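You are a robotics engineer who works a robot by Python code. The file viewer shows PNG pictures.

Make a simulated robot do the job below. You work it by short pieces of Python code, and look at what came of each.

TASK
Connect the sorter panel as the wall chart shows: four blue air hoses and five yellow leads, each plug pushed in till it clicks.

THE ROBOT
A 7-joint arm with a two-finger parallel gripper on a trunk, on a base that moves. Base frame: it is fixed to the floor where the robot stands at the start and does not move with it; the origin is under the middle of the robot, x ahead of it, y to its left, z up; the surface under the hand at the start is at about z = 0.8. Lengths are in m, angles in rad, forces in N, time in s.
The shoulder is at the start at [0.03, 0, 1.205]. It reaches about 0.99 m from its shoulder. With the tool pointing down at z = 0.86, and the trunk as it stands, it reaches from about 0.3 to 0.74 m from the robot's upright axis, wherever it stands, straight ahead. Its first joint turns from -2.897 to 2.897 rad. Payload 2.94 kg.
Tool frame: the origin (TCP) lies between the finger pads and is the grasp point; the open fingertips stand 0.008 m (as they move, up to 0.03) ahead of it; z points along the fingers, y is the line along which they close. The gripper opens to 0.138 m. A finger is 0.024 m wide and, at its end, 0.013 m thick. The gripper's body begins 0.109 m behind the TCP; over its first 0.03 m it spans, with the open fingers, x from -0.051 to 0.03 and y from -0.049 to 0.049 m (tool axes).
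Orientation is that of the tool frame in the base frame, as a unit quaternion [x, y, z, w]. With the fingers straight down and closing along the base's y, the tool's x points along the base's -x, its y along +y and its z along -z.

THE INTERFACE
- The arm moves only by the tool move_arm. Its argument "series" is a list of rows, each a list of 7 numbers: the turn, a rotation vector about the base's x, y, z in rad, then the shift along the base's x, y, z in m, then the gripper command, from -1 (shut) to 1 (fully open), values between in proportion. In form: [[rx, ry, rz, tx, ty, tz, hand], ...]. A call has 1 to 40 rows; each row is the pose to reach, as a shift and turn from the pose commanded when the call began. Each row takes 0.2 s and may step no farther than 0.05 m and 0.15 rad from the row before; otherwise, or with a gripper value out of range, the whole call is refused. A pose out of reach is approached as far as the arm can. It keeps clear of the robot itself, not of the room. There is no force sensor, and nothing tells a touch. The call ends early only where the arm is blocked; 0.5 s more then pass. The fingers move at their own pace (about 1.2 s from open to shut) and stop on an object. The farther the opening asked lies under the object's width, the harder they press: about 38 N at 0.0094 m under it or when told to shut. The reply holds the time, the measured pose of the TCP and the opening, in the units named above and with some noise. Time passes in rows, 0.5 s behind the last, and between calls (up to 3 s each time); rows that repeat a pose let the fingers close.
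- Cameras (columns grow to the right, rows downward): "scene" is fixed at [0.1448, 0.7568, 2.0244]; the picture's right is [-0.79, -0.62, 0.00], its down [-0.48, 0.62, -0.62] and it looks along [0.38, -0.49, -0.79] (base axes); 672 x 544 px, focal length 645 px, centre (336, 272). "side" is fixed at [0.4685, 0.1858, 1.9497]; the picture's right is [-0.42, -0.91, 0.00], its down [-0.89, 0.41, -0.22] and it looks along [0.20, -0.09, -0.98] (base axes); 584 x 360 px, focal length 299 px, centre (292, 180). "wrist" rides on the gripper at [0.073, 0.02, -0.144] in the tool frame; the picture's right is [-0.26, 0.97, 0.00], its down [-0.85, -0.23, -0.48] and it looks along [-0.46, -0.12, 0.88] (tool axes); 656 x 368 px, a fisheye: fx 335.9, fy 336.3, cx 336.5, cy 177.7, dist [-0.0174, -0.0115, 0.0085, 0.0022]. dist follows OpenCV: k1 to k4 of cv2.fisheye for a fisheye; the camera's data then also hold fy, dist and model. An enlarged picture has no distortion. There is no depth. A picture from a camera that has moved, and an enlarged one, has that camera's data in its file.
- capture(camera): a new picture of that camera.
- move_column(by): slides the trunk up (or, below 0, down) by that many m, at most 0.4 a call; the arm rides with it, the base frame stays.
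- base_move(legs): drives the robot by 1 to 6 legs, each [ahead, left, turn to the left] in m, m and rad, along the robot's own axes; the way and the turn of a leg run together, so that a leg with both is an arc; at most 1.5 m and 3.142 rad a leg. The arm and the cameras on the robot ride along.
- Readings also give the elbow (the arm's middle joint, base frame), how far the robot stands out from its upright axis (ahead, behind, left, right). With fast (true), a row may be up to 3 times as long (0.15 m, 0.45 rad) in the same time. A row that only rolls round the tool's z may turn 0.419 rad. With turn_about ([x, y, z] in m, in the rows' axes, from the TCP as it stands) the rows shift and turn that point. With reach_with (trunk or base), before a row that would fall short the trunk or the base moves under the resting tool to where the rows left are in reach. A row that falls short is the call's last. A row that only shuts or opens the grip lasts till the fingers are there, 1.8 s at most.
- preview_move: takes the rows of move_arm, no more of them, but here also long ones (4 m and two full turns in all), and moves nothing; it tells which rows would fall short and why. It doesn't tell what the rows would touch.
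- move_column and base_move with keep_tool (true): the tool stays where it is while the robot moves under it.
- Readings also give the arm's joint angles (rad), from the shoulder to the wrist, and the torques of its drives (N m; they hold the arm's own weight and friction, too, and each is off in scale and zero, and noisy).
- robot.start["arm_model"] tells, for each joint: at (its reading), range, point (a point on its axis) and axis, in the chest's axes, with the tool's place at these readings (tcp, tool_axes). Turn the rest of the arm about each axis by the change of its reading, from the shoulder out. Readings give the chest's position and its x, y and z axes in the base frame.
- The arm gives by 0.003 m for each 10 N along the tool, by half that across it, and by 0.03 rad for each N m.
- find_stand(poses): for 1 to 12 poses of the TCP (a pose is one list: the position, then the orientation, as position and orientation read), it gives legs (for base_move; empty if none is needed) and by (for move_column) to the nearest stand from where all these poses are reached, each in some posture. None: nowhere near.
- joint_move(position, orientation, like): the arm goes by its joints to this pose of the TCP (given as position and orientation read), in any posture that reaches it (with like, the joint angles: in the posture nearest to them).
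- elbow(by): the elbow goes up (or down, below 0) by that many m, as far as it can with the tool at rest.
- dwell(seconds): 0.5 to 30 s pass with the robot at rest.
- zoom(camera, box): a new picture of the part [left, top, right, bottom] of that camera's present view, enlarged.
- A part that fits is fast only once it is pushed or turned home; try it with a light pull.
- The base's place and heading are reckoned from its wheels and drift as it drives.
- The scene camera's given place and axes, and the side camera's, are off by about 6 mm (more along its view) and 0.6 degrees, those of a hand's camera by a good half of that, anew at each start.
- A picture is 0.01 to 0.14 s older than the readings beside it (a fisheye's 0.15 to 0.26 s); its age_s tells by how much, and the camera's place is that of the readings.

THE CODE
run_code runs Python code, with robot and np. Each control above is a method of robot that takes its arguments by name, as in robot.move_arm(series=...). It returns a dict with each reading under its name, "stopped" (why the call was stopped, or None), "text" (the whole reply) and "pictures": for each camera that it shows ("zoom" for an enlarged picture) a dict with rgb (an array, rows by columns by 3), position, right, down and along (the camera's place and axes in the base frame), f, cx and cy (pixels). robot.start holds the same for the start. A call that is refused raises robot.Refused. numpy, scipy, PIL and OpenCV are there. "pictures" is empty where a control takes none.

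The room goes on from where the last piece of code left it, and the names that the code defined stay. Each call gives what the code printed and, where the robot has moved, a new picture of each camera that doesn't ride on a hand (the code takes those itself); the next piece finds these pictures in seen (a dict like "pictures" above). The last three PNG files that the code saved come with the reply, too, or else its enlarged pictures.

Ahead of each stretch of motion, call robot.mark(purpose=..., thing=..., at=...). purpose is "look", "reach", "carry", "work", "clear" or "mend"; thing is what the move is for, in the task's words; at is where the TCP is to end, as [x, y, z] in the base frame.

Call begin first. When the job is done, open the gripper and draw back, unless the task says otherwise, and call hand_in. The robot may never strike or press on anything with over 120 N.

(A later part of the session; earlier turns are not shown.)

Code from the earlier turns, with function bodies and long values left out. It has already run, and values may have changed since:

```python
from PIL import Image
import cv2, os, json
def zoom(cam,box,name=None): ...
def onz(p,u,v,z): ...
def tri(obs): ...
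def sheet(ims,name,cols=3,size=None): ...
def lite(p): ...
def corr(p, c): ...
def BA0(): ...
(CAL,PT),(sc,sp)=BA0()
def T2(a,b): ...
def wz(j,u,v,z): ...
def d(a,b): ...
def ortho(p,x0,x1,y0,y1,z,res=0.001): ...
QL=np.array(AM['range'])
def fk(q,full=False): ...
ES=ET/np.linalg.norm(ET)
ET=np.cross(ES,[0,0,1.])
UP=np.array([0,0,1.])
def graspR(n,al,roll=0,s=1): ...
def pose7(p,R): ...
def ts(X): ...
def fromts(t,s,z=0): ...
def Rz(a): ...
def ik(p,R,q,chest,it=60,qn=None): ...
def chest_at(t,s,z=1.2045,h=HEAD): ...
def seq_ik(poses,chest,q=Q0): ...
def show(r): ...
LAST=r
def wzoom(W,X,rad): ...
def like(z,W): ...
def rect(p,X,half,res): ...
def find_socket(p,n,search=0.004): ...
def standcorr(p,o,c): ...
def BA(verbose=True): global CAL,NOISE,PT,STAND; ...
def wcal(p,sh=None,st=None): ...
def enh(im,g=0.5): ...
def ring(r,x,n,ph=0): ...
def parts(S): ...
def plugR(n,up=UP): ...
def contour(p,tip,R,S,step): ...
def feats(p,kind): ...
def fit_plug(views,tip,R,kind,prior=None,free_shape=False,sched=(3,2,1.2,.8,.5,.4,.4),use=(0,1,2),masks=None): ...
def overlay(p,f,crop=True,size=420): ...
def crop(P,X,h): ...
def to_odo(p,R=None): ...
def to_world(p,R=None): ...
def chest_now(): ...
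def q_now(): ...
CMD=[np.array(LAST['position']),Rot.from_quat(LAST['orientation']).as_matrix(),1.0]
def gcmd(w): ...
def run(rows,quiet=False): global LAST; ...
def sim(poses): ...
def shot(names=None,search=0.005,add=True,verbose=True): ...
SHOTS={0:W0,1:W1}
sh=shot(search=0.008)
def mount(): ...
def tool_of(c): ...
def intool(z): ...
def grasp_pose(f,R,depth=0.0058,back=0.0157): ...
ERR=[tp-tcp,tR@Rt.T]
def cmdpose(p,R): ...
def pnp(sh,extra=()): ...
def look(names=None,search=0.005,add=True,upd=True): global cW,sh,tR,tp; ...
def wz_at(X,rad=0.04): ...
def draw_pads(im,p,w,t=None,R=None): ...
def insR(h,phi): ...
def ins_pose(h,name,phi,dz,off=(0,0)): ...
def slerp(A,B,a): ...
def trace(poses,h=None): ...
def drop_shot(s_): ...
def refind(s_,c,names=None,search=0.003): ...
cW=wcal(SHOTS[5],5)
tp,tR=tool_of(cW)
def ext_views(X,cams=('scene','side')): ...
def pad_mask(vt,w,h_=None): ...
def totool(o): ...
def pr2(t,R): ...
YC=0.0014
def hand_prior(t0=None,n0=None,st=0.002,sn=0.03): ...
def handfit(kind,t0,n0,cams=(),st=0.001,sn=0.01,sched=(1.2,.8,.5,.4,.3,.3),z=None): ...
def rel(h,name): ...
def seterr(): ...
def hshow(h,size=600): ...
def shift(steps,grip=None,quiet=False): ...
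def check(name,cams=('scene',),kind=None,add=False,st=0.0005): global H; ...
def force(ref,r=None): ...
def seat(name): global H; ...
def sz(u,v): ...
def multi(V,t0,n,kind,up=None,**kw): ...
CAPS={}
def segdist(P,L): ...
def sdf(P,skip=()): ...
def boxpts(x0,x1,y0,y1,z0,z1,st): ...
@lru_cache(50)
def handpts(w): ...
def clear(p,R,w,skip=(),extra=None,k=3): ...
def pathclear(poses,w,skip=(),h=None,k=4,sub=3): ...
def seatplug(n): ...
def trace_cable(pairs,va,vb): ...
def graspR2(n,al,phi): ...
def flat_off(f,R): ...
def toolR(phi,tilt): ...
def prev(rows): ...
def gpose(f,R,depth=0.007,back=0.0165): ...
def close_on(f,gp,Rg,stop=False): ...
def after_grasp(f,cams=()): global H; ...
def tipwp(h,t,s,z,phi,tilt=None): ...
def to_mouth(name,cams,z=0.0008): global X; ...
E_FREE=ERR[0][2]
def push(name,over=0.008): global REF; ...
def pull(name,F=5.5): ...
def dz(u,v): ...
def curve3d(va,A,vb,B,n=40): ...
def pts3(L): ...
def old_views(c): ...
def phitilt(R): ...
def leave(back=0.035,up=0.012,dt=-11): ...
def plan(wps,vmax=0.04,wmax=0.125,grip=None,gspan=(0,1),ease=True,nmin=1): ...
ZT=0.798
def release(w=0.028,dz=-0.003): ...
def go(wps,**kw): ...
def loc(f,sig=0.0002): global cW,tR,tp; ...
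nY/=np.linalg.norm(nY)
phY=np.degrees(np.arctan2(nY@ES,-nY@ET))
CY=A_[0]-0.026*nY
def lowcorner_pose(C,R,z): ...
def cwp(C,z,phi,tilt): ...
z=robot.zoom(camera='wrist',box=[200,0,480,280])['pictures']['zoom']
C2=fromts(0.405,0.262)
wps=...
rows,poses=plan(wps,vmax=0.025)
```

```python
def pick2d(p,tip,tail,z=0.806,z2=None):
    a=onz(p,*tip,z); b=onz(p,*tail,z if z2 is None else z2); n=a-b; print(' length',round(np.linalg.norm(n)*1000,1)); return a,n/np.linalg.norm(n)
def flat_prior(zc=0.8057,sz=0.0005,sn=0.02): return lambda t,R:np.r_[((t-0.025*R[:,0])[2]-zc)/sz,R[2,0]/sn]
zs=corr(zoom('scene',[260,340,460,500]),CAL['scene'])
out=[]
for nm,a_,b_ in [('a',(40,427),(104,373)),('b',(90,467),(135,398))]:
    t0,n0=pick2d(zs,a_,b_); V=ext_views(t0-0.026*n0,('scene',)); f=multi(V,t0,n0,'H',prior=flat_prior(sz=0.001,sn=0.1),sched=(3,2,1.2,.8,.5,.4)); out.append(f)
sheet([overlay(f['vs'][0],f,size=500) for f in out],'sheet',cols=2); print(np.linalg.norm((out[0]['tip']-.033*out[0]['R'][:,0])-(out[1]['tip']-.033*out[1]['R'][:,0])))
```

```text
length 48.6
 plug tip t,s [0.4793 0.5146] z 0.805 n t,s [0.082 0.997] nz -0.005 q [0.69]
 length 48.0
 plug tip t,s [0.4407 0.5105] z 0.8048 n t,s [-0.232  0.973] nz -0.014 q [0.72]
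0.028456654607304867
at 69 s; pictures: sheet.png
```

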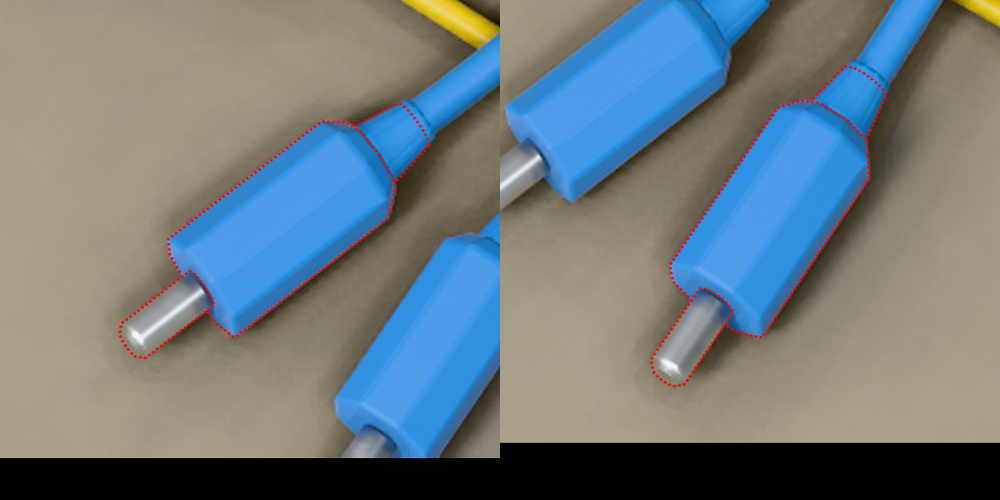

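```python
F3=out[0]; Rg=graspR(F3['R'][:,0]*[1,1,0],np.radians(43)); gp=gpose(F3,Rg,depth=0.006,back=0.0175); print(flat_off(F3,Rg))
pc,Rc=to_world(CMD[0],CMD[1])
wps=[(pc+0.045*UP-0.02*Rc[:,2],Rc),(fromts(.45,.39,.89),toolR(108,-5)),(gp+0.032*UP+0.008*ES,Rg)]
rows,poses=plan(wps,grip=gcmd(0.021),gspan=(.4,.8)); trace(poses); pathclear(poses,0.028)
robot.mark(purpose='reach',thing='second blue air hose, first plug',at=list(map(float,to_odo(gp))))
if prev(rows):
    r=run(rows); look(search=0.006); g=loc(F3); hshow(g,400); Image.fromarray(SHOTS[sh]['rgb']).save('w.png')
```

```text
3.8281784441245517
 rows 17 end J [ 0.92  1.27  0.78  2.44 -0.04 -0.08  1.22] min margin [1.78 0.79 1.78 0.   2.28 1.43 0.71] max err 0.0146
 clear [(28.1, 'table', 'finger', 0), (90.9, 'plate', 'finger', 16), (94.4, 'MA', 'knuckle', 16), (123.3, 'PA', 'knuckle', 16)]
 preview: would fall short: row 9, 10, 11, 12, 13 (row 9: joint 4 at its end (1 is at the shoulder); short by 0.019 m and 0.122 rad; another posture of the arm reaches the last pose; with reach_with the robot looks for a place from which the rows are in reach)
at 69 s; pictures: scene, side
```

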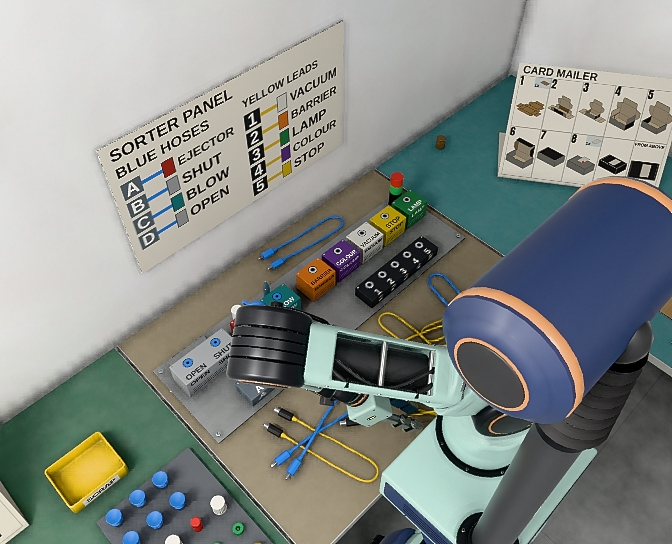

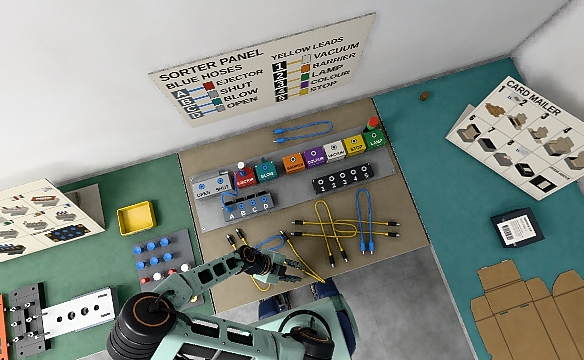

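```python
def okpath(poses,h=None,m4=0.02):
    S=sim(poses); m=np.minimum(S[:,:7]-QL[:,0],QL[:,1]-S[:,:7]).min(0); dq=np.abs(np.diff(np.r_[q_now()[None],S[:,:7]],axis=0)).max()
    print(' rows',len(poses),'end J',S[-1,:7].round(2),'margin',m.round(2),'err',S[:,7].max().round(4),'max step',dq.round(2))
    if h is not None: print(' tip',[tuple(int(round(x*1000)) for x in np.r_[ts(p+R@h['tip']),(p+R@h['tip'])[2]]) for p,R in poses[::2]])
    return S[:,7].max()<5e-4 and m.min()>m4
wps=[(pc+0.045*UP-0.02*Rc[:,2],Rc),(fromts(.50,.39,.885),toolR(105,-8)),(gp+0.032*UP+0.008*ES,Rg)]
rows,poses=plan(wps,grip=gcmd(0.021),gspan=(.4,.8)); pathclear(poses,0.028)
if okpath(poses):
    r=run(rows); look(search=0.006); g=loc(F3); hshow(g,400); Image.fromarray(SHOTS[sh]['rgb']).save('w.png')
```

```text
clear [(28.1, 'table', 'finger', 0), (78.4, 'MA', 'finger', 9), (80.6, 'plate', 'finger', 9), (93.8, 'c1', 'cam', 8)]
 rows 17 end J [ 0.93  1.28  0.79  2.44  0.17 -0.08  1.01] margin [1.79 0.78 1.77 0.07 2.26 1.43 0.71] err 0.0 max step 0.31
t 73.0 rows 17 err mm [ 0.3 -0.3  1.8] rot [-0.001 -0.002 -0.001] w 0.0212 J [ 0.94  1.28  0.8   2.45  0.17 -0.08  1.01] tau [0.73, -10.5, 4.77, 3.54, -0.21, 0.76, -0.07] chest z 1.2054
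shot 26 B(1.9,-0.3)
 pnp [-0.7  0.4  0.8 -0.1 -1.   0.4] cost 1.7 true-cmd [-1.2  1.6 -0. ] [ 0.8 -1.9 -0.7]
 seen minus known [-1.1 -0.1  1.6] [0.52]
at 73 s; pictures: scene, side, sheet.png, w.png
```

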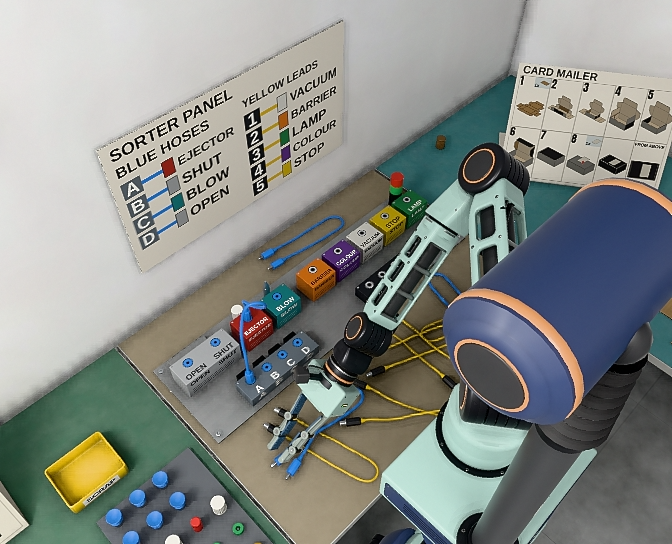

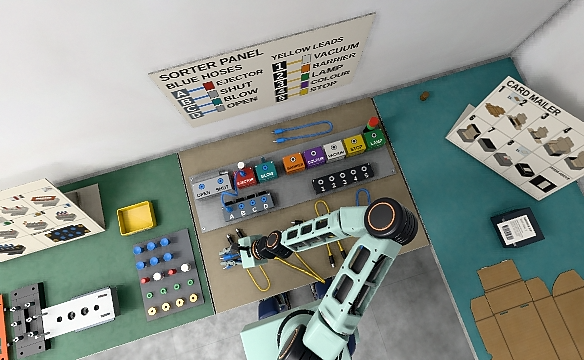

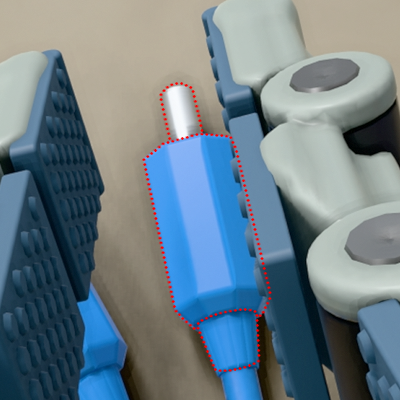

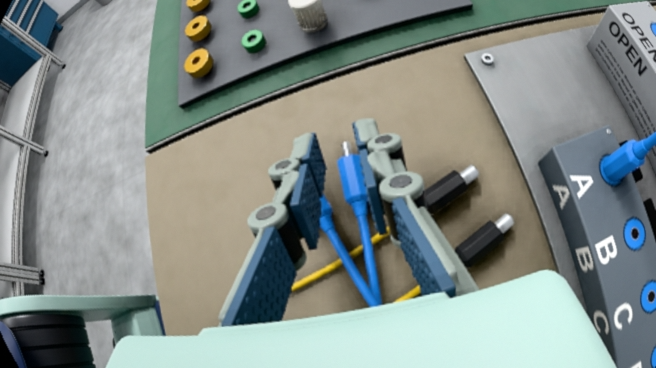

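```python
g['tip'][2]-=0.0005; gp=gpose(g,Rg,depth=0.006,back=0.0172)+0.0005*ET; REF=LAST
rows,poses=plan([cmdpose(gp+0.008*g['R'][:,0]+0.004*UP,Rg),cmdpose(gp,Rg)],vmax=0.012)
r=run(rows+[rows[-1][:6]+[-1.0]]); force(REF); H=after_grasp(g); hshow(H,500)
```

```text
t 75.3 rows 7 err mm [-0.5 -0.5  0.8] rot [-0.005  0.002 -0.003] w 0.0163 J [ 0.94  1.35  0.74  2.39  0.14 -0.07  0.97] tau [1.38, -10.6, 5.13, 3.95, -0.08, 0.8, -0.06] chest z 1.2053
 force on hand t,s,z [ 0.1  1.4 -2.1]
shot 27 
 pnp [0. 0. 0. 0. 0. 0.] cost 0.0 true-cmd [ 0.9 -0.6 -0.4] [-6.8  2.5 -3.2]
 before closing: grip point [-3.6 -1.6 29.9] n [ 0.679 -0.01   0.734]
 expected tip [16.75  1.4  51.93] 42.8
 hand: tip [15.4   1.52 52.52] alpha 42.2 ny 0.014 q [0.31] front gap 5.6 low depth 5.5
at 75 s; pictures: scene, side, sheet.png
```

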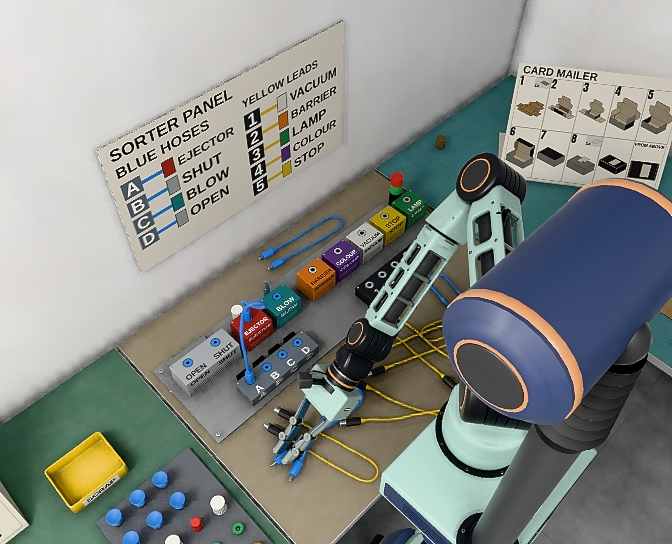

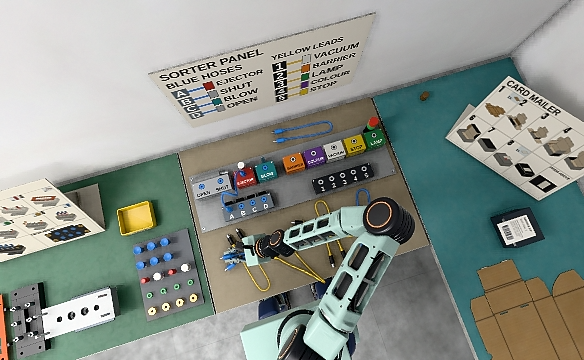

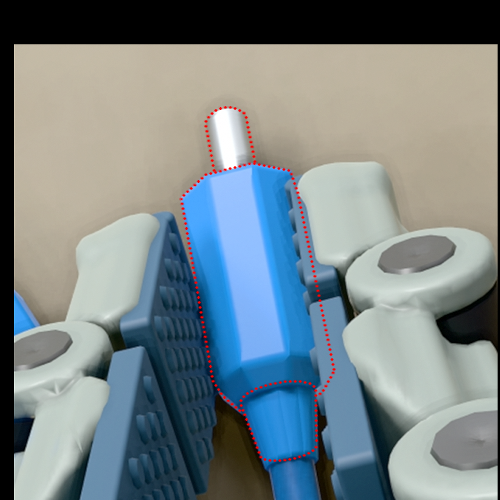

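```python
H['tip']=H['tip']-0.0012*mount()['along']
pc,Rc=to_world(CMD[0],CMD[1]); ph,ti,_=phitilt(Rc)
PHI=80; p2,R2=ins_pose(H,'SHUT',PHI,0.008); ERR[0]=np.array([.0005,.0012,.001]); ERR[1]=np.eye(3)
wps=[tipwp(H,.49,.515,.83,ph,ti),tipwp(H,.54,.53,.848,90,-32),tipwp(H,.58,.54,.895,86,25),tipwp(H,.69,.52,.895,82),tipwp(H,.745,.455,.89,80),cmdpose(p2,R2)]
rows,poses=plan(wps); pathclear(poses,0.016,h=H,skip=('table',))
robot.mark(purpose='carry',thing='second blue air hose to the SHUT socket',at=list(map(float,to_odo(p2))))
def views(bs=(170,240,400,470),bd=(180,140,320,280)):
    global VS,VD
    VS=corr(zoom('scene',bs),CAL['scene']); VD=corr(zoom('side',bd),CAL['side']); sheet([VS,cv2.resize(VD['rgb'],(882,544))],'views',cols=2)
def wpic(): Image.fromarray(SHOTS[sh]['rgb']).save('w.png')
if okpath(poses,H):
    r=run(rows); REF=LAST; look(search=0.007); wpic(); views()
    h=handfit('H',H['tip'],H['R'][:,0],cams=('side',),sched=(2,1.2,.8,.5,.4,.3)); X=rel(h,'SHUT'); hshow(h,500)
```

```text
clear [(7.2, 'OS', 'plug', 19), (31.0, 'cyl', 'plug', 19), (44.1, 'rod', 'plug', 19), (48.9, 'EJ', 'plug', 19)]
 rows 20 end J [-0.85  1.2  -0.51  1.18 -0.21  1.15  2.08] margin [1.8  0.76 1.77 0.17 2.42 0.71 0.75] err 0.0 max step 0.29
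 tip [(488, 515, 818), (525, 526, 842), (546, 533, 852), (555, 536, 861), (565, 538, 872), (575, 539, 886), (615, 533, 894), (688, 514, 894), (737, 461, 887), (749, 432, 868)]
t 79.7 rows 20 err mm [-0.4  1.4  1.3] rot [ 0.002 -0.001 -0.001] w 0.0157 J [-0.84  1.19 -0.48  1.18 -0.24  1.15  2.1 ] tau [1.3, -21.05, -5.65, -3.88, -0.98, 0.71, 0.07] chest z 1.2066
shot 28 OPEN(0.1,0.2) SHUT(0.2,0.6) B(1.1,0.8) C(1.1,0.9) D(1.1,1.1)
 pnp [ 0.2  0.7 -0.8  0.3 -1.9 -0.6] cost 2.5 true-cmd [-1.2  1.8  0.3] [-0.2  1.5 -2.3]
 hand: tip [16.13  1.49 51.07] alpha 43.1 ny 0.003 q [0.26, 0.1] front gap 4.8 low depth 6.5
 tip-socket t,s [-2.17  0.73] z 7.52 axis [-0.015  0.013]
at 80 s; pictures: scene, side, w.png, views.png, sheet.png
```

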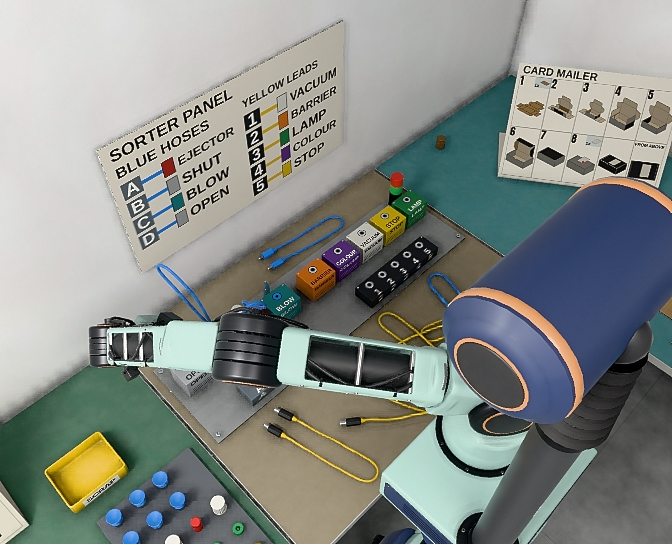

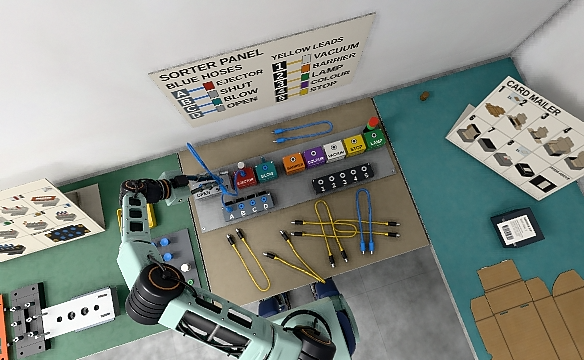

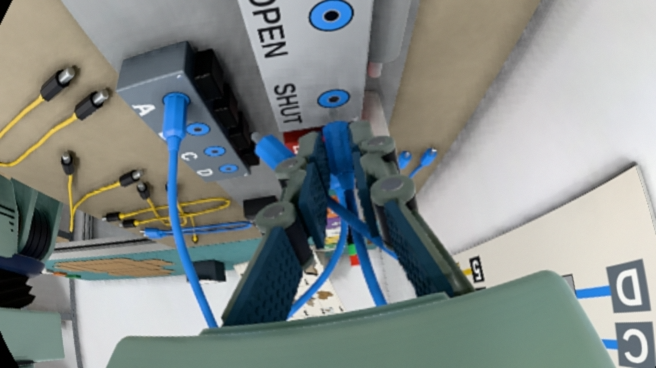

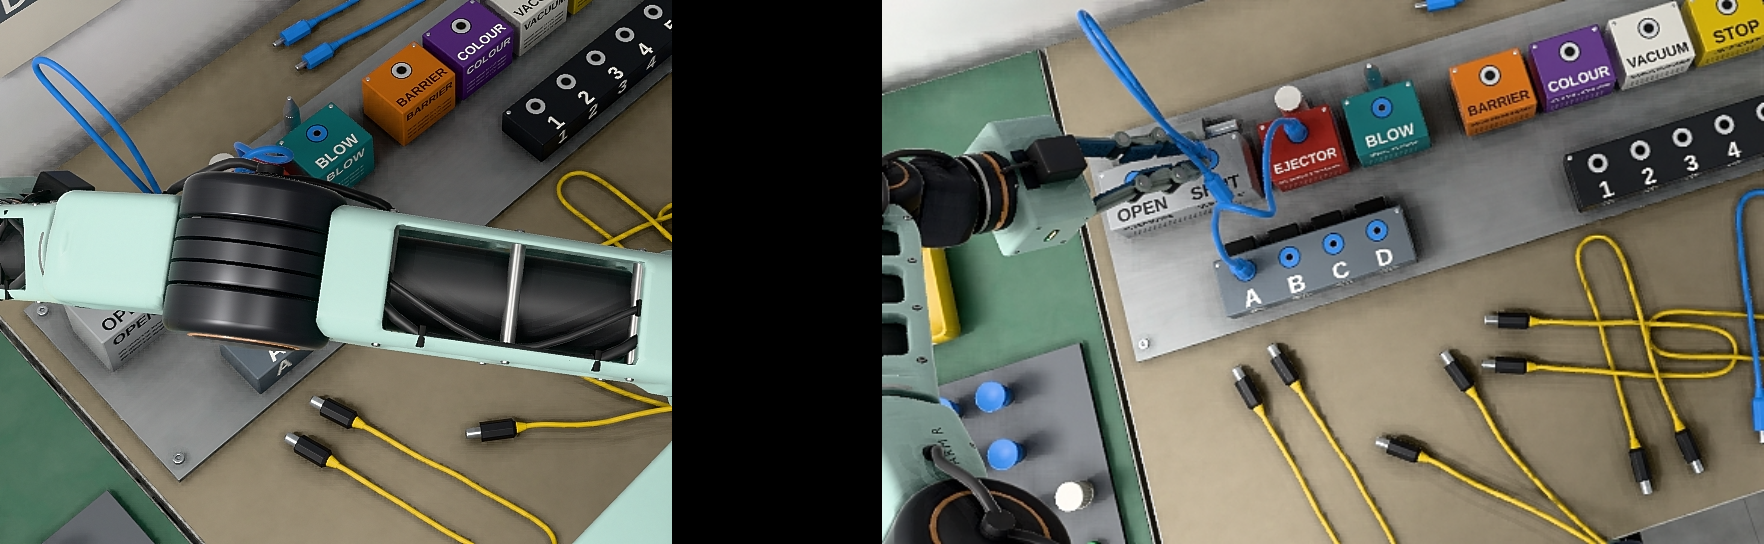

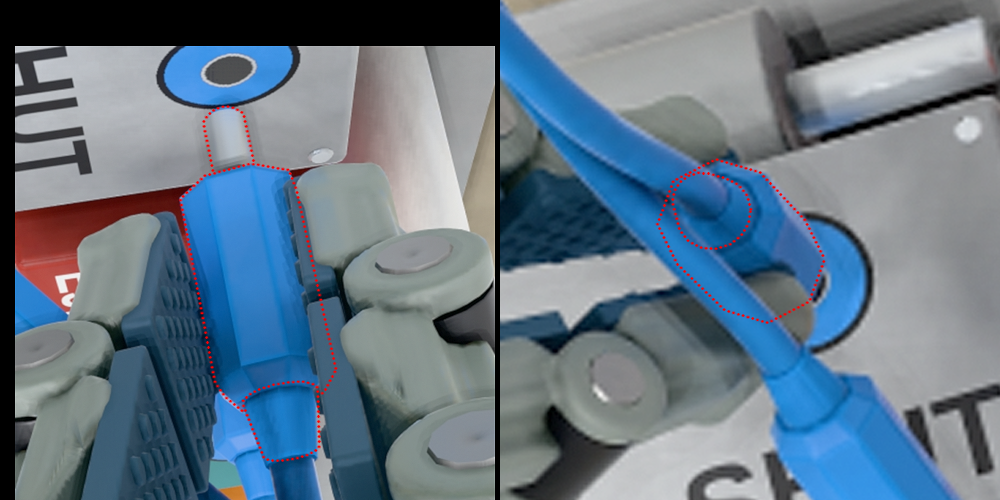

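```python
def insert(name,cams,what):
    global X,E_FREE,H
    X=tp+tR@H['tip']-PT[name]
    robot.mark(purpose='work',thing='push the %s plug into socket %s'%(what,name[1:] if name[0]=='n' else name),at=list(map(float,CMD[0]-X-0.013*UP)))
    X=to_mouth(name,cams); E_FREE=ERR[0][2]; keep=[overlay(v,H,size=480) for v in H['vs']]; done=False
    if np.linalg.norm(X[:2])<0.0016:
        X,F=push(name); keep.append(overlay(H['vs'][0],H,size=480))
        if X[2]<-0.0126 and np.linalg.norm(X[:2])<0.0012:
            X,F=pull(name,F=2.0); done=X[2]<-0.0124; keep[-1]=overlay(H['vs'][1],H,size=480)
    sheet(keep,'sheet',cols=len(keep)); print('SEATED' if done else 'NOT YET'); return done
H=h; done=insert('SHUT',('side',),'hose'); views()
```

```text
t 80.5 rows 2 err mm [-0.5  0.5  0.7] rot [-0.003 -0.    -0.004] w 0.0157 J [-0.84  1.21 -0.49  1.17 -0.25  1.15  2.12] tau [0.62, -21.47, -6.49, -3.73, -1.04, 0.75, -0.02] chest z 1.2066
shot 29 OPEN(0.5,-1.4) SHUT(0.6,-1.5) B(0.4,-1.6) C(0.5,-1.5) D(0.6,-1.5)
 pnp [-0.4 -0.8 -0.8 -1.2 -1.1  0. ] cost 2.4 true-cmd [-0.7  1.2  0.4] [-2.1  0.3 -2.6]
 hand: tip [16.22  1.49 50.99] alpha 43.2 ny 0.001 q [0.36, 0.13] front gap 4.8 low depth 6.5
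 tip-socket t,s [ 0.68 -0.49] z 0.91 axis [-0.001 -0.   ]
t 82.1 rows 7 err mm [0.8 0.6 8.4] rot [-0.017  0.001 -0.004] w 0.0157 J [-0.84  1.26 -0.49  1.13 -0.24  1.16  2.13] tau [0.95, -14.06, -1.83, -3.42, 1.13, -1.7, 0.08] chest z 1.2052
 force on hand t,s,z [-2.8 -1.1 15.5]
shot 30 OPEN(0.9,0.3) B(1.3,0.6) C(1.3,0.8) D(1.3,0.9)
 pnp [-0.8  0.4 -0.1 -0.2 -0.6 -0.5] cost 1.0 true-cmd [-0.6  1.8  7.9] [-16.4  -0.2  -4.9]
 tip-socket t,s [ 0.08 -0.14] z -13.38 axis [ 0.001 -0.014]
t 83.0 rows 2 err mm [ 0.8  0.1 -2.5] rot [-0.003  0.001 -0.001] w 0.0157 J [-0.84  1.24 -0.49  1.16 -0.24  1.14  2.13] tau [1.0, -23.44, -6.33, -4.87, -1.45, 1.3, 0.06] chest z 1.2054
 force on hand t,s,z [ 0.9 -1.1 -4. ]
shot 31 OPEN(0.7,-1.0) B(0.4,-0.7) C(0.7,-0.2) D(1.0,0.5)
 pnp [-0.6 -1.4  0.1 -4.8 -0.7 -0.3] cost 8.8 true-cmd [-0.5  1.7 -3. ] [-6.9  1.9 -2.6]
 tip-socket t,s [0.09 0.28] z -13.29 axis [-0.002 -0.005]
SEATED
at 83 s; pictures: scene, side, sheet.png, views.png
```

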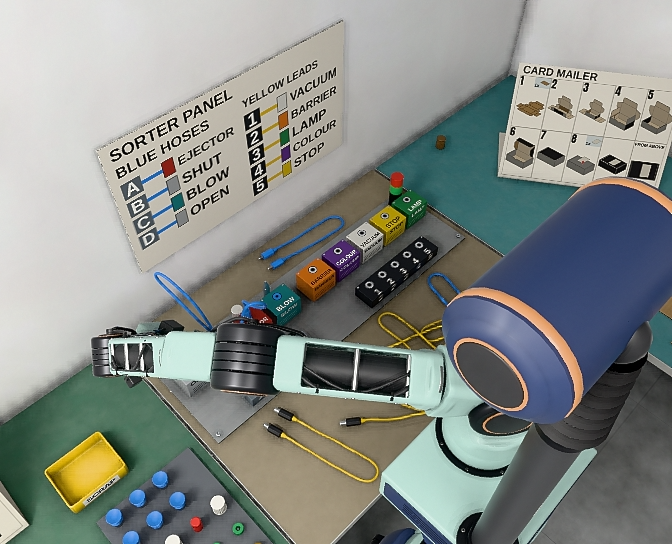

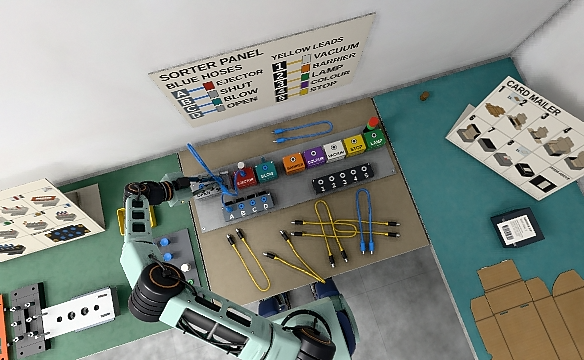

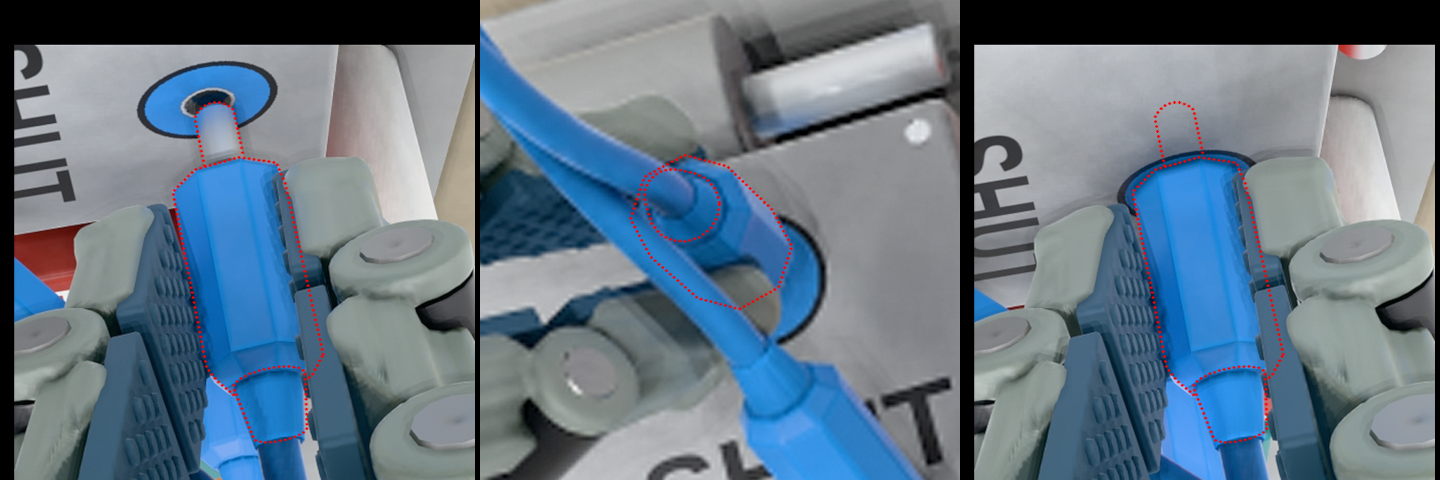

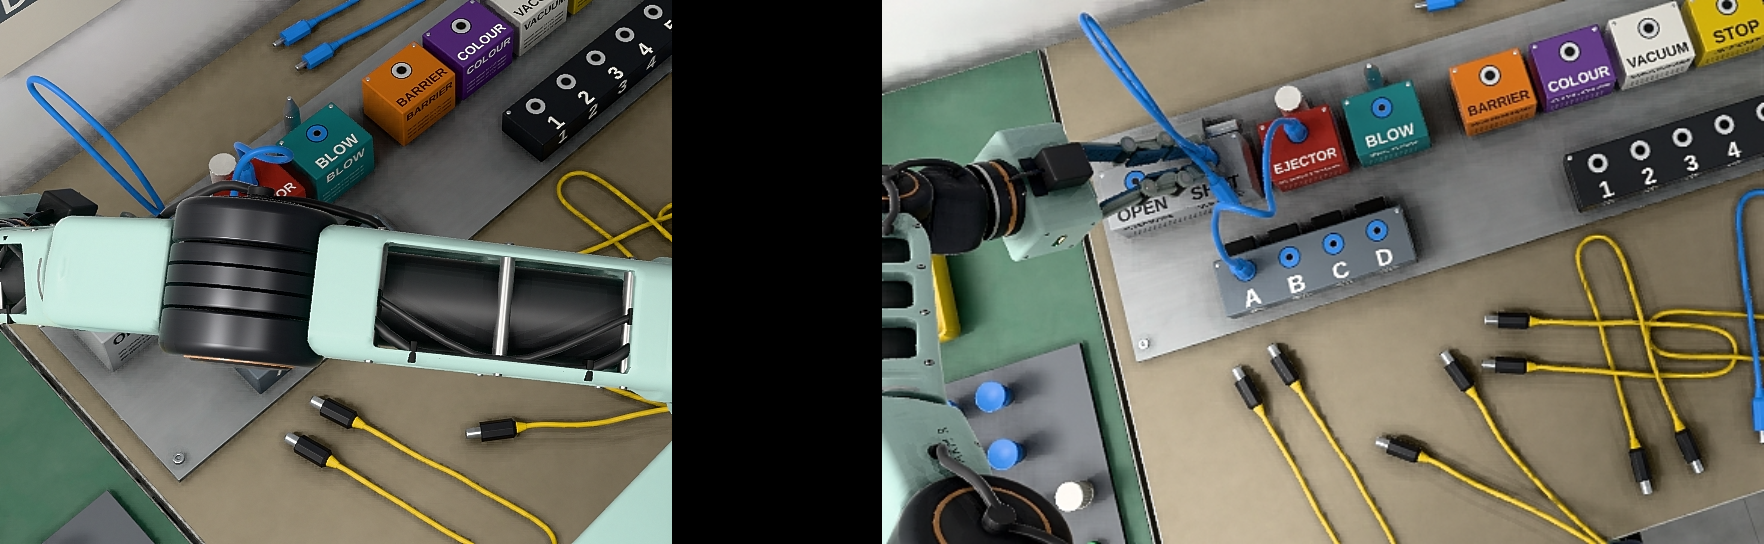

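```python
seatplug('SHUT'); release(0.026)
pc,Rc=to_world(CMD[0],CMD[1]); w1=leave(0.035,0.008,0)
wps=[w1,(w1[0]+0.03*ES-0.025*ET+0.03*UP,toolR(66,40))]
rows,poses=plan(wps,vmax=0.025); pathclear(poses,0.026)
if okpath(poses): r=run(rows); look(); wpic(); views((150,230,310,410),(180,135,290,230))
```

```text
clear [(3.9, 'PSHUT', 'finger', 0), (5.8, 'OS', 'finger', 0), (23.2, 'cyl', 'finger', 0), (37.0, 'rod', 'finger', 0)]
 rows 6 end J [-0.99  1.07 -0.47  1.35 -0.3   1.02  2.06] margin [1.88 0.81 2.08 1.06 2.56 0.8  0.87] err 0.0 max step 0.12
t 85.4 rows 6 err mm [1.1 0.6 2. ] rot [-0.003 -0.001 -0.001] w 0.0255 J [-0.99  1.07 -0.47  1.35 -0.3   1.02  2.06] tau [1.68, -19.85, -5.26, -4.44, -0.82, 0.67, -0.05] chest z 1.2064
shot 32 OPEN(0.7,0.0) C(0.6,-0.2) D(0.7,-0.3)
 pnp [-0.5 -0.1  0.2  0.  -0.6 -0. ] cost 0.6 true-cmd [-0.   2.3  1.1] [-1.8  0.2  0.8]
at 86 s; pictures: scene, side, w.png, views.png
```

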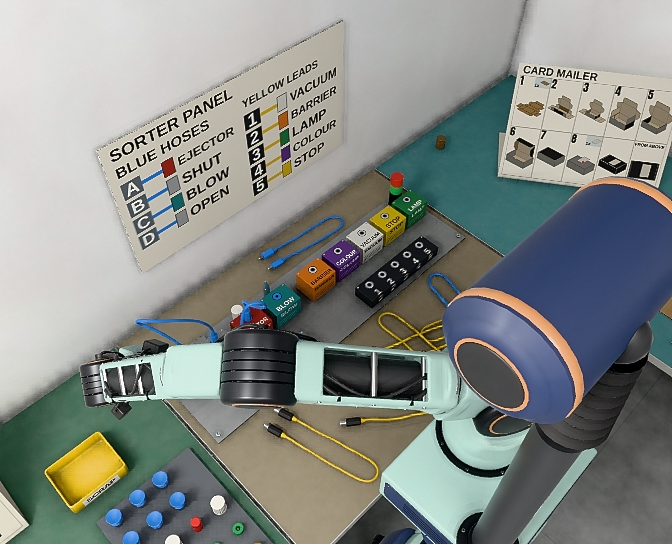

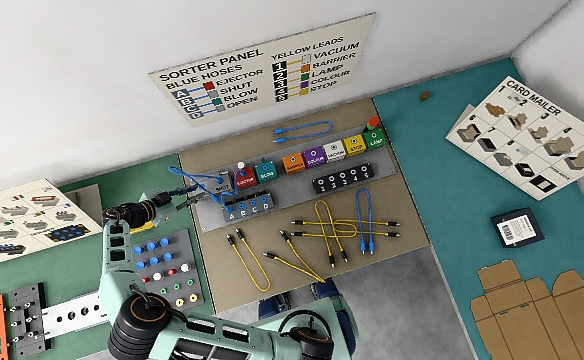

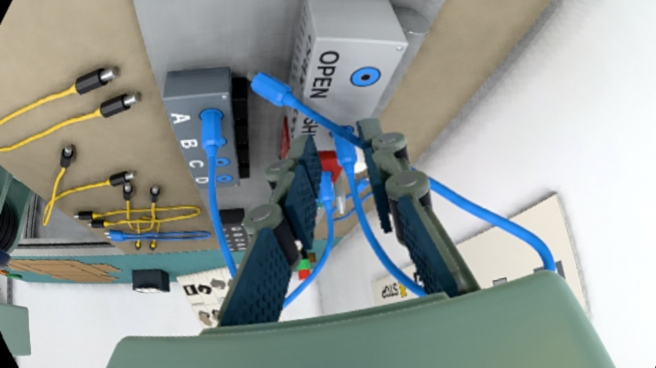

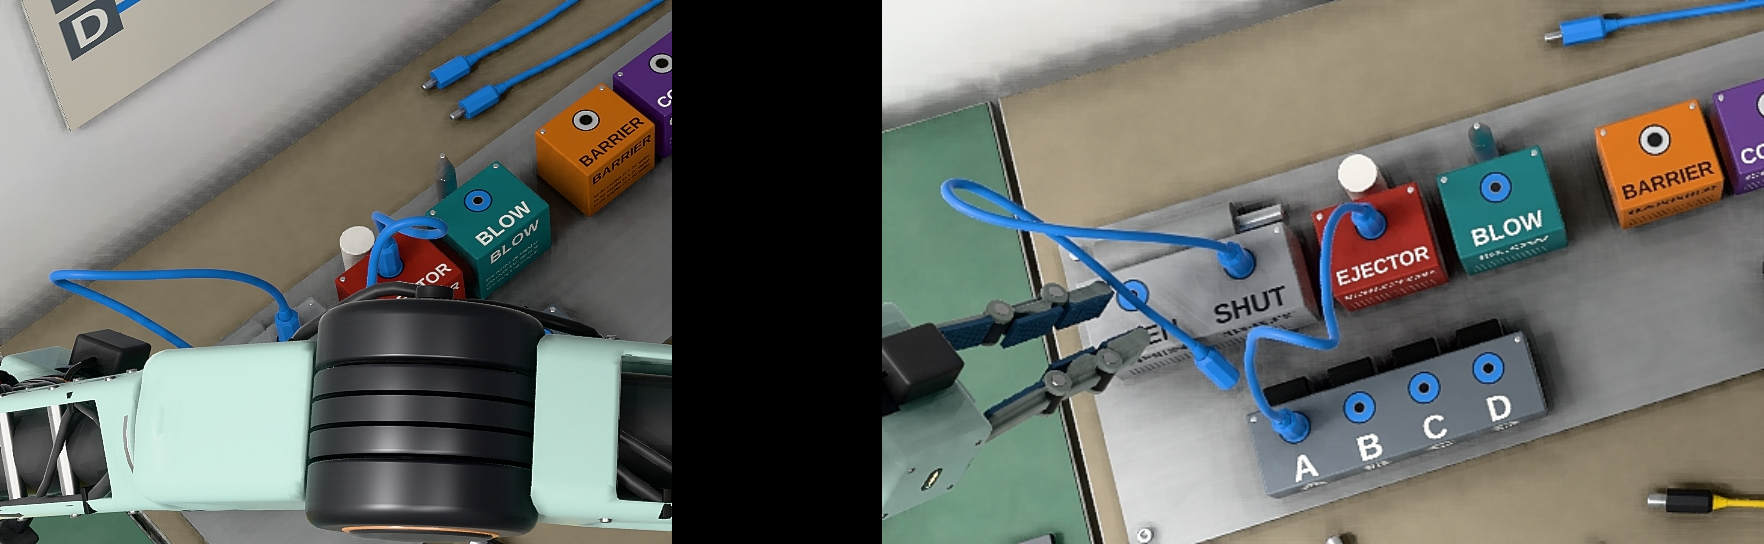

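```python
def T(*obs):
    X_,e=tri([(p,np.array(uv,float)) for p,uv in obs]); print('  pt',ts(X_).round(4),X_[2].round(4),np.round(e,4)); return X_
tail=T((cW,(296,103)),(VD,dz(1197,347))); sho=T((cW,(255,84)),(VD,dz(1229,384)))
n=sho-tail; n/=np.linalg.norm(n); t0=tail+0.052*n
V=[wz_at(tail+0.026*n)]+ext_views(tail+0.026*n,('side',)); f=multi(V,t0,n,'H',sched=(4,3,2,1.2,.8,.5,.4)); hshow(f,500)
top=T((VS,(52,277)),(VD,dz(943,188)))
L1=curve3d(VS,[(288,312),(268,285),(220,274),(150,276),(90,273),(52,277)],VD,[dz(*x) for x in [(1230,250),(1190,240),(1100,235),(1020,228),(965,212),(943,188)]]); pts3(L1)
L2=curve3d(VS,[(52,277),(90,292),(140,320),(180,345)],VD,[dz(*x) for x in [(943,188),(975,188),(1030,218),(1075,252)]]); pts3(L2)
```

```text
pt [0.7051 0.4717] 0.8569 [0.0007 0.0007]
  pt [0.6787 0.463 ] 0.8309 [0.0016 0.0016]
 plug tip t,s [0.678  0.4594] z 0.8154 n t,s [-0.52  -0.255] nz -0.815 q [0.73, 0.64]
  pt [0.7982 0.5546] 1.0135 [0.0001 0.0001]
[(750, 429, 896), (748, 433, 916), (748, 439, 938), (749, 447, 951), (749, 457, 966), (750, 466, 975), (752, 476, 984), (754, 485, 991), (756, 495, 998), (758, 504, 1005), (761, 514, 1012), (764, 522, 1018), (768, 532, 1025), (774, 539, 1027), (784, 547, 1023), (796, 554, 1015)]
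[(798, 554, 1012), (799, 551, 1007), (800, 548, 999), (801, 544, 991), (801, 540, 985), (798, 537, 979), (794, 533, 974), (790, 530, 970), (786, 527, 965), (782, 524, 959), (778, 521, 954), (774, 518, 949), (770, 515, 944), (765, 513, 939), (763, 511, 935), (761, 510, 931)]
at 86 s; pictures: sheet.png
```

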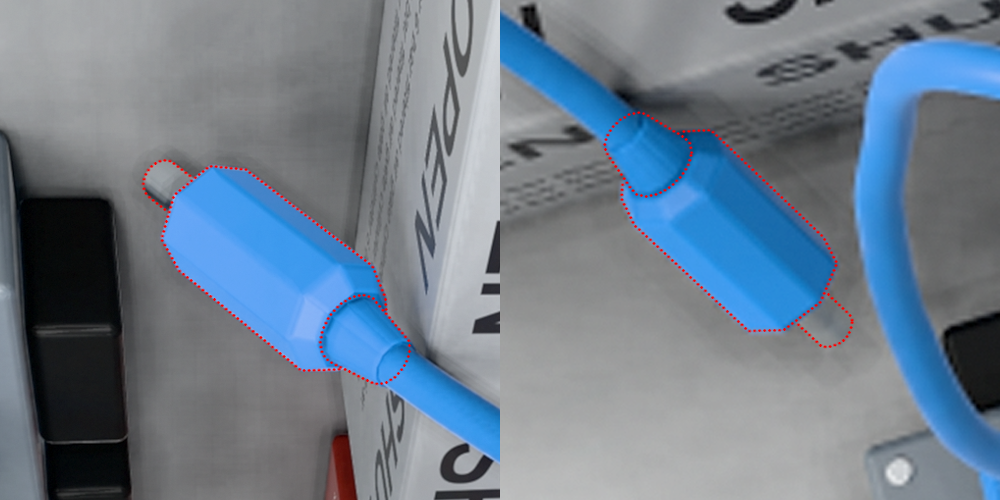

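```python
F2=f; CAPS['c2']=(np.r_[L1,L2,[f['tip']-0.075*f['R'][:,0]]],0.0035)
def search(f,als,phis,w=0.026,skip=(),top=12,q0=None):
    out=[]
    for al in als:
        for phi in phis:
            R=graspR2(f['R'][:,0],al,phi); p=gpose(f,R,0.007,0.0172); c=clear(p,R,w,skip); c2=clear(p-0.03*R[:,2],R,w,skip)
            out.append((min(c[0][0],c2[0][0]),al,phi,R,p,c))
    out.sort(key=lambda x:-x[0])
    for d,al,phi,R,p,c in out[:top]:
        q,e=seq_ik([(p,R)],chest_now(),q_now() if q0 is None else q0)[0]; print(d,'al',al,'phi',phi,'flat',round(flat_off(f,R)),'tool',np.round(phitilt(R)[:2]),q.round(2),round(e,3),c)
search(f,(35,42,50),range(-60,130,10))
```

```text
6.9 al 42 phi 0 flat -21 tool [-0. 11.] [-0.48  0.9   0.08  1.7  -0.71  0.66  1.11] 0.0 [(6.9, 'OS', 'finger'), (11.7, 'valves', 'finger'), (21.2, 'MA', 'finger')]
5.8 al 50 phi 0 flat -21 tool [-0. 19.] [-0.55  0.87  0.03  1.83 -0.99  0.55  1.42] 0.0 [(5.8, 'OS', 'finger'), (11.8, 'valves', 'finger'), (21.8, 'plate', 'finger')]
4.4 al 35 phi 0 flat -21 tool [-0.  4.] [-0.44  0.95  0.09  1.57 -0.53  0.79  0.91] 0.0 [(4.4, 'c2', 'box'), (6.1, 'OS', 'knuckle'), (11.8, 'valves', 'finger')]
3.0 al 42 phi 10 flat -10 tool [10. 15.] [-0.55  0.97  0.05  1.6  -0.71  0.81  1.28] 0.0 [(3.0, 'OS', 'finger'), (12.2, 'valves', 'finger'), (19.3, 'MA', 'finger')]
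2.8 al 42 phi -10 flat 13 tool [-10.   8.] [-0.36  0.86  0.13  1.77 -0.67  0.54  0.86] 0.0 [(2.8, 'OS', 'finger'), (11.8, 'c1', 'body'), (12.2, 'valves', 'finger')]
1.9 al 50 phi 10 flat -10 tool [10. 24.] [-0.62  0.94  0.02  1.71 -0.93  0.73  1.53] 0.0 [(1.9, 'OS', 'finger'), (11.7, 'valves', 'finger'), (19.1, 'plate', 'finger')]
1.7 al 50 phi -10 flat 13 tool [-10.  16.] [-0.43  0.82  0.07  1.91 -1.03  0.37  1.24] 0.0 [(1.7, 'OS', 'finger'), (10.1, 'c1', 'body'), (12.9, 'valves', 'finger')]
1.0 al 35 phi 10 flat -10 tool [10.  8.] [-0.5   1.01  0.07  1.48 -0.56  0.92  1.11] 0.0 [(1.0, 'OS', 'knuckle'), (9.4, 'c2', 'box'), (12.7, 'valves', 'finger')]
-0.3 al 35 phi -10 flat 13 tool [-10.   1.] [-0.35  0.91  0.13  1.63 -0.47  0.69  0.65] 0.0 [(-0.3, 'c2', 'box'), (3.9, 'OS', 'finger'), (11.9, 'valves', 'finger')]
-0.6 al 42 phi 20 flat 0 tool [20. 20.] [-0.61  1.05  0.03  1.47 -0.69  0.97  1.41] 0.0 [(-0.6, 'OS', 'knuckle'), (13.7, 'valves', 'finger'), (17.4, 'MA', 'finger')]
-1.5 al 50 phi 20 flat 0 tool [20. 29.] [-0.68  1.03 -0.    1.57 -0.85  0.9   1.59] 0.0 [(-1.5, 'OS', 'finger'), (12.7, 'valves', 'finger'), (16.7, 'plate', 'finger')]
-1.6 al 35 phi -20 flat 1 tool [-20.  -0.] [-0.24  0.89  0.18  1.66 -0.37  0.64  0.32] 0.0 [(-1.6, 'c2', 'box'), (-0.1, 'OS', 'finger'), (11.7, 'c1', 'body')]
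at 86 s; pictures: none, as the robot has not moved
```

```python
def approach(f,Rg,via,what,w=0.026,back=0.04,depth=0.0065,skip=(),gspan=(0,.5),lift=None):
    gp=gpose(f,Rg,depth,0.0172); print(' at grasp',clear(gp,Rg,w,skip),'flat',round(flat_off(f,Rg)))
    pre=gp-back*Rg[:,2] if lift is None else gp+lift
    rows,poses=plan(via+[(pre,Rg)],grip=gcmd(w),gspan=gspan); pathclear(poses,w,skip)
    robot.mark(purpose='reach',thing=what,at=list(map(float,to_odo(gp))))
    return rows,okpath(poses+[(gp,Rg)])
def refit(f,cams=('scene','side'),**kw):
    c=f['tip']-0.026*f['R'][:,0]; V=[wz_at(c)]+ext_views(c,cams); g=fit_plug(V,f['tip'],f['R'],f['kind'],sched=(3,2,1.2,.8,.5,.4),**kw); g['vs']=V
    print(' moved',((g['tip']-f['tip'])*1000).round(1),'n',(g['R'][:,0]-f['R'][:,0]).round(3),g['q']); return g
Rg=graspR2(F2['R'][:,0],43,7)
rows,ok=approach(F2,Rg,[(fromts(.662,.505,.925),toolR(35,26))],'second blue air hose, second plug',depth=0.006)
if ok: r=run(rows); look(); g=refit(F2); hshow(g,500); wpic()
```

```text
at grasp [(4.8, 'OS', 'finger'), (12.1, 'valves', 'finger'), (19.3, 'MA', 'finger')] flat -13
 clear [(-2.1, 'c2', 'finger', 0), (15.1, 'OS', 'finger', 12), (34.3, 'PA', 'finger', 12), (35.2, 'c1', 'knuckle', 10)]
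 rows 14 end J [-0.68  0.94 -0.13  1.65 -0.54  0.69  1.13] margin [1.86 1.02 2.1  0.7  2.32 1.05 0.97] err 0.0 max step 0.12
t 88.6 rows 13 err mm [ 0.2 -0.2  2.4] rot [ 0.003 -0.004 -0.002] w 0.0255 J [-0.71  0.86 -0.13  1.66 -0.51  0.75  1.11] tau [1.56, -18.16, -2.18, -4.31, -0.42, 0.41, -0.03] chest z 1.2064
shot 33 BLOW(1.8,-1.0) BARRIER(2.3,-1.7) B(0.8,-0.8) C(1.0,-0.9) D(1.2,-1.1) n1(2.2,-2.5)
 pnp [ 0.4 -0.  -0.1  1.8 -1.9  3.2] cost 4.4 true-cmd [0.5 1.  1.2] [ 2.5 -3.  -5.7]
 moved [ 0.9 -0.7 -0.1] n [ 0.015 -0.017 -0.006] [0.62, 0.34, 0.4]
at 89 s; pictures: scene, side, sheet.png, w.png
```

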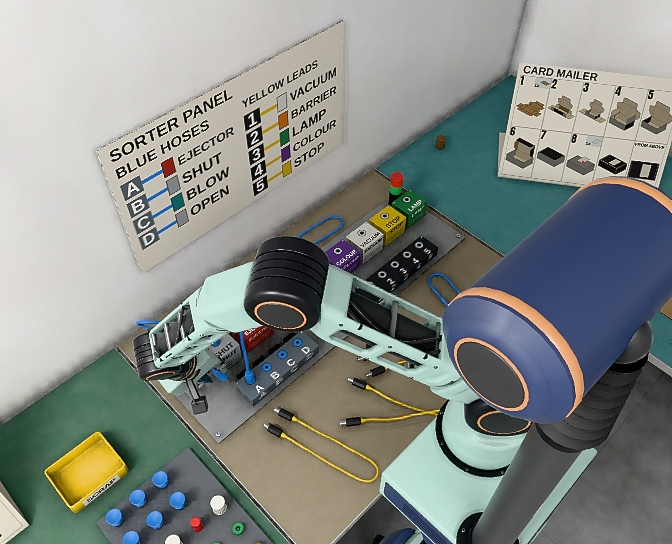

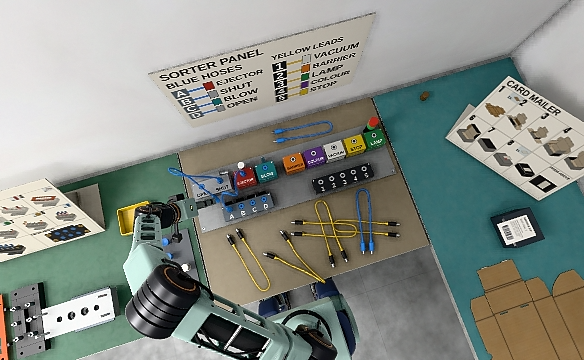

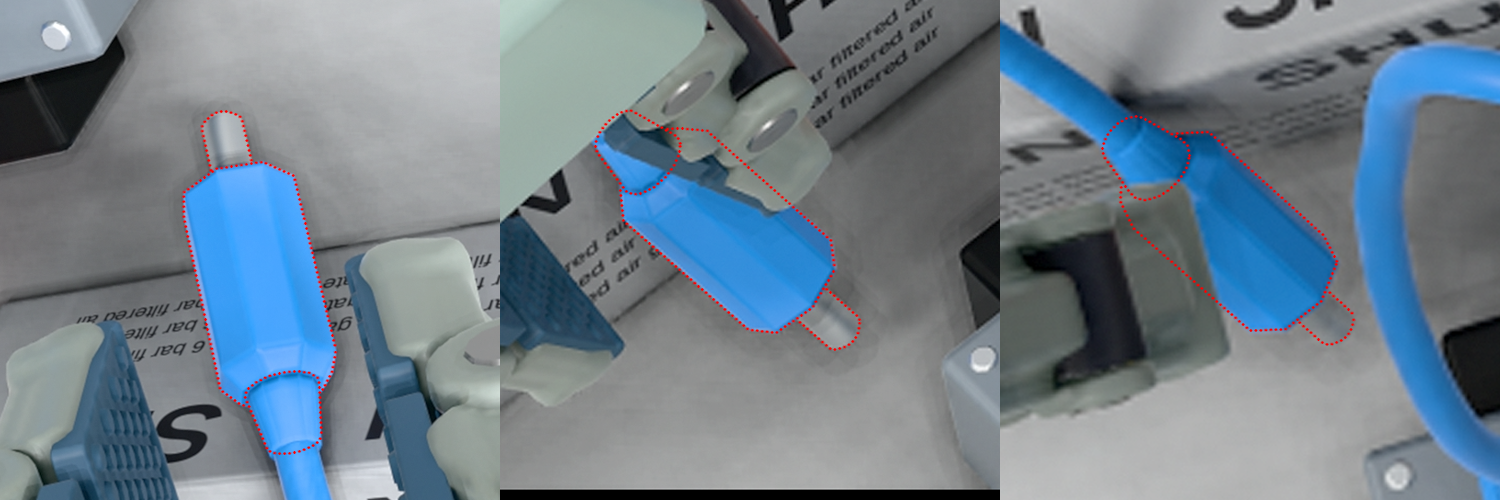

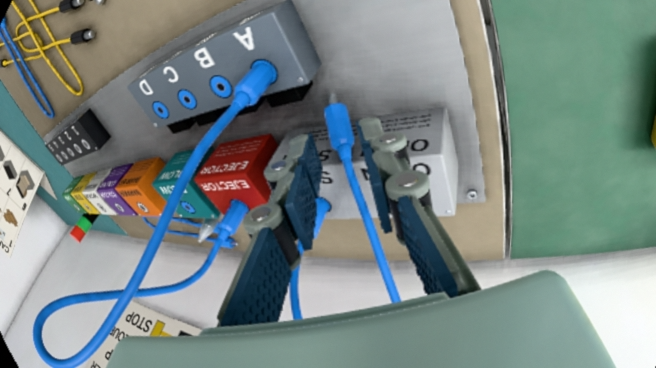

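```python
def hand_prior(t0=None,n0=None,st=0.002,sn=0.03):
    def pr(t,R):
        g=t-0.03*R[:,0]; roll=np.arctan2(R[1,2],R[1,1]); roll=(roll+np.pi/8)%(np.pi/4)-np.pi/8
        r=[(g[1]-YC)/0.0003,R[1,0]/0.015,roll/(0.03 if LAST['width']<0.0161 else 0.2)]
        if t0 is not None: r+=list((t-t0)/st)+list((R[:,0]-n0)/sn)
        return np.array(r)
    return pr
Rg=graspR2(g['R'][:,0],43,7); gp=gpose(g,Rg,0.006,0.0175); print(clear(gp,Rg,0.026))
r=close_on(g,gp,Rg); H=after_grasp(g,('scene','side')); print(np.degrees(np.arctan2(H['R'][1,2],H['R'][1,1]))); hshow(H,500)
```

```text
[(4.3, 'OS', 'finger'), (12.4, 'valves', 'finger'), (20.0, 'MA', 'finger')]
t 90.4 rows 5 err mm [0.7 0.3 0.4] rot [0.002 0.003 0.001] w 0.017 J [-0.71  0.95 -0.16  1.66 -0.54  0.67  1.14] tau [1.26, -19.1, -2.77, -3.64, -0.4, 0.45, -0.07] chest z 1.2064
shot 34 BLOW(2.4,-3.4) BARRIER(2.5,-4.6) COLOUR(2.6,-5.5) B(0.8,-1.5) C(0.8,-1.9) D(1.0,-2.2) n1(1.2,-3.9) n2(1.2,-4.2)
 pnp [ 0.6 -0.7  0.6  1.8 -1.   0. ] cost 3.9 true-cmd [0.4 0.4 0.8] [-0.1  2.3  1.9]
 before closing: grip point [-5.1  1.8 28.7] n [0.681 0.008 0.732]
 expected tip [15.35  1.4  50.62] 42.9
 hand: tip [15.11  0.89 50.95] alpha 43.1 ny -0.007 q [0.36, 0.3, 0.1] front gap 4.1 low depth 5.8
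-13.693835110494467
at 90 s; pictures: scene, side, sheet.png
```

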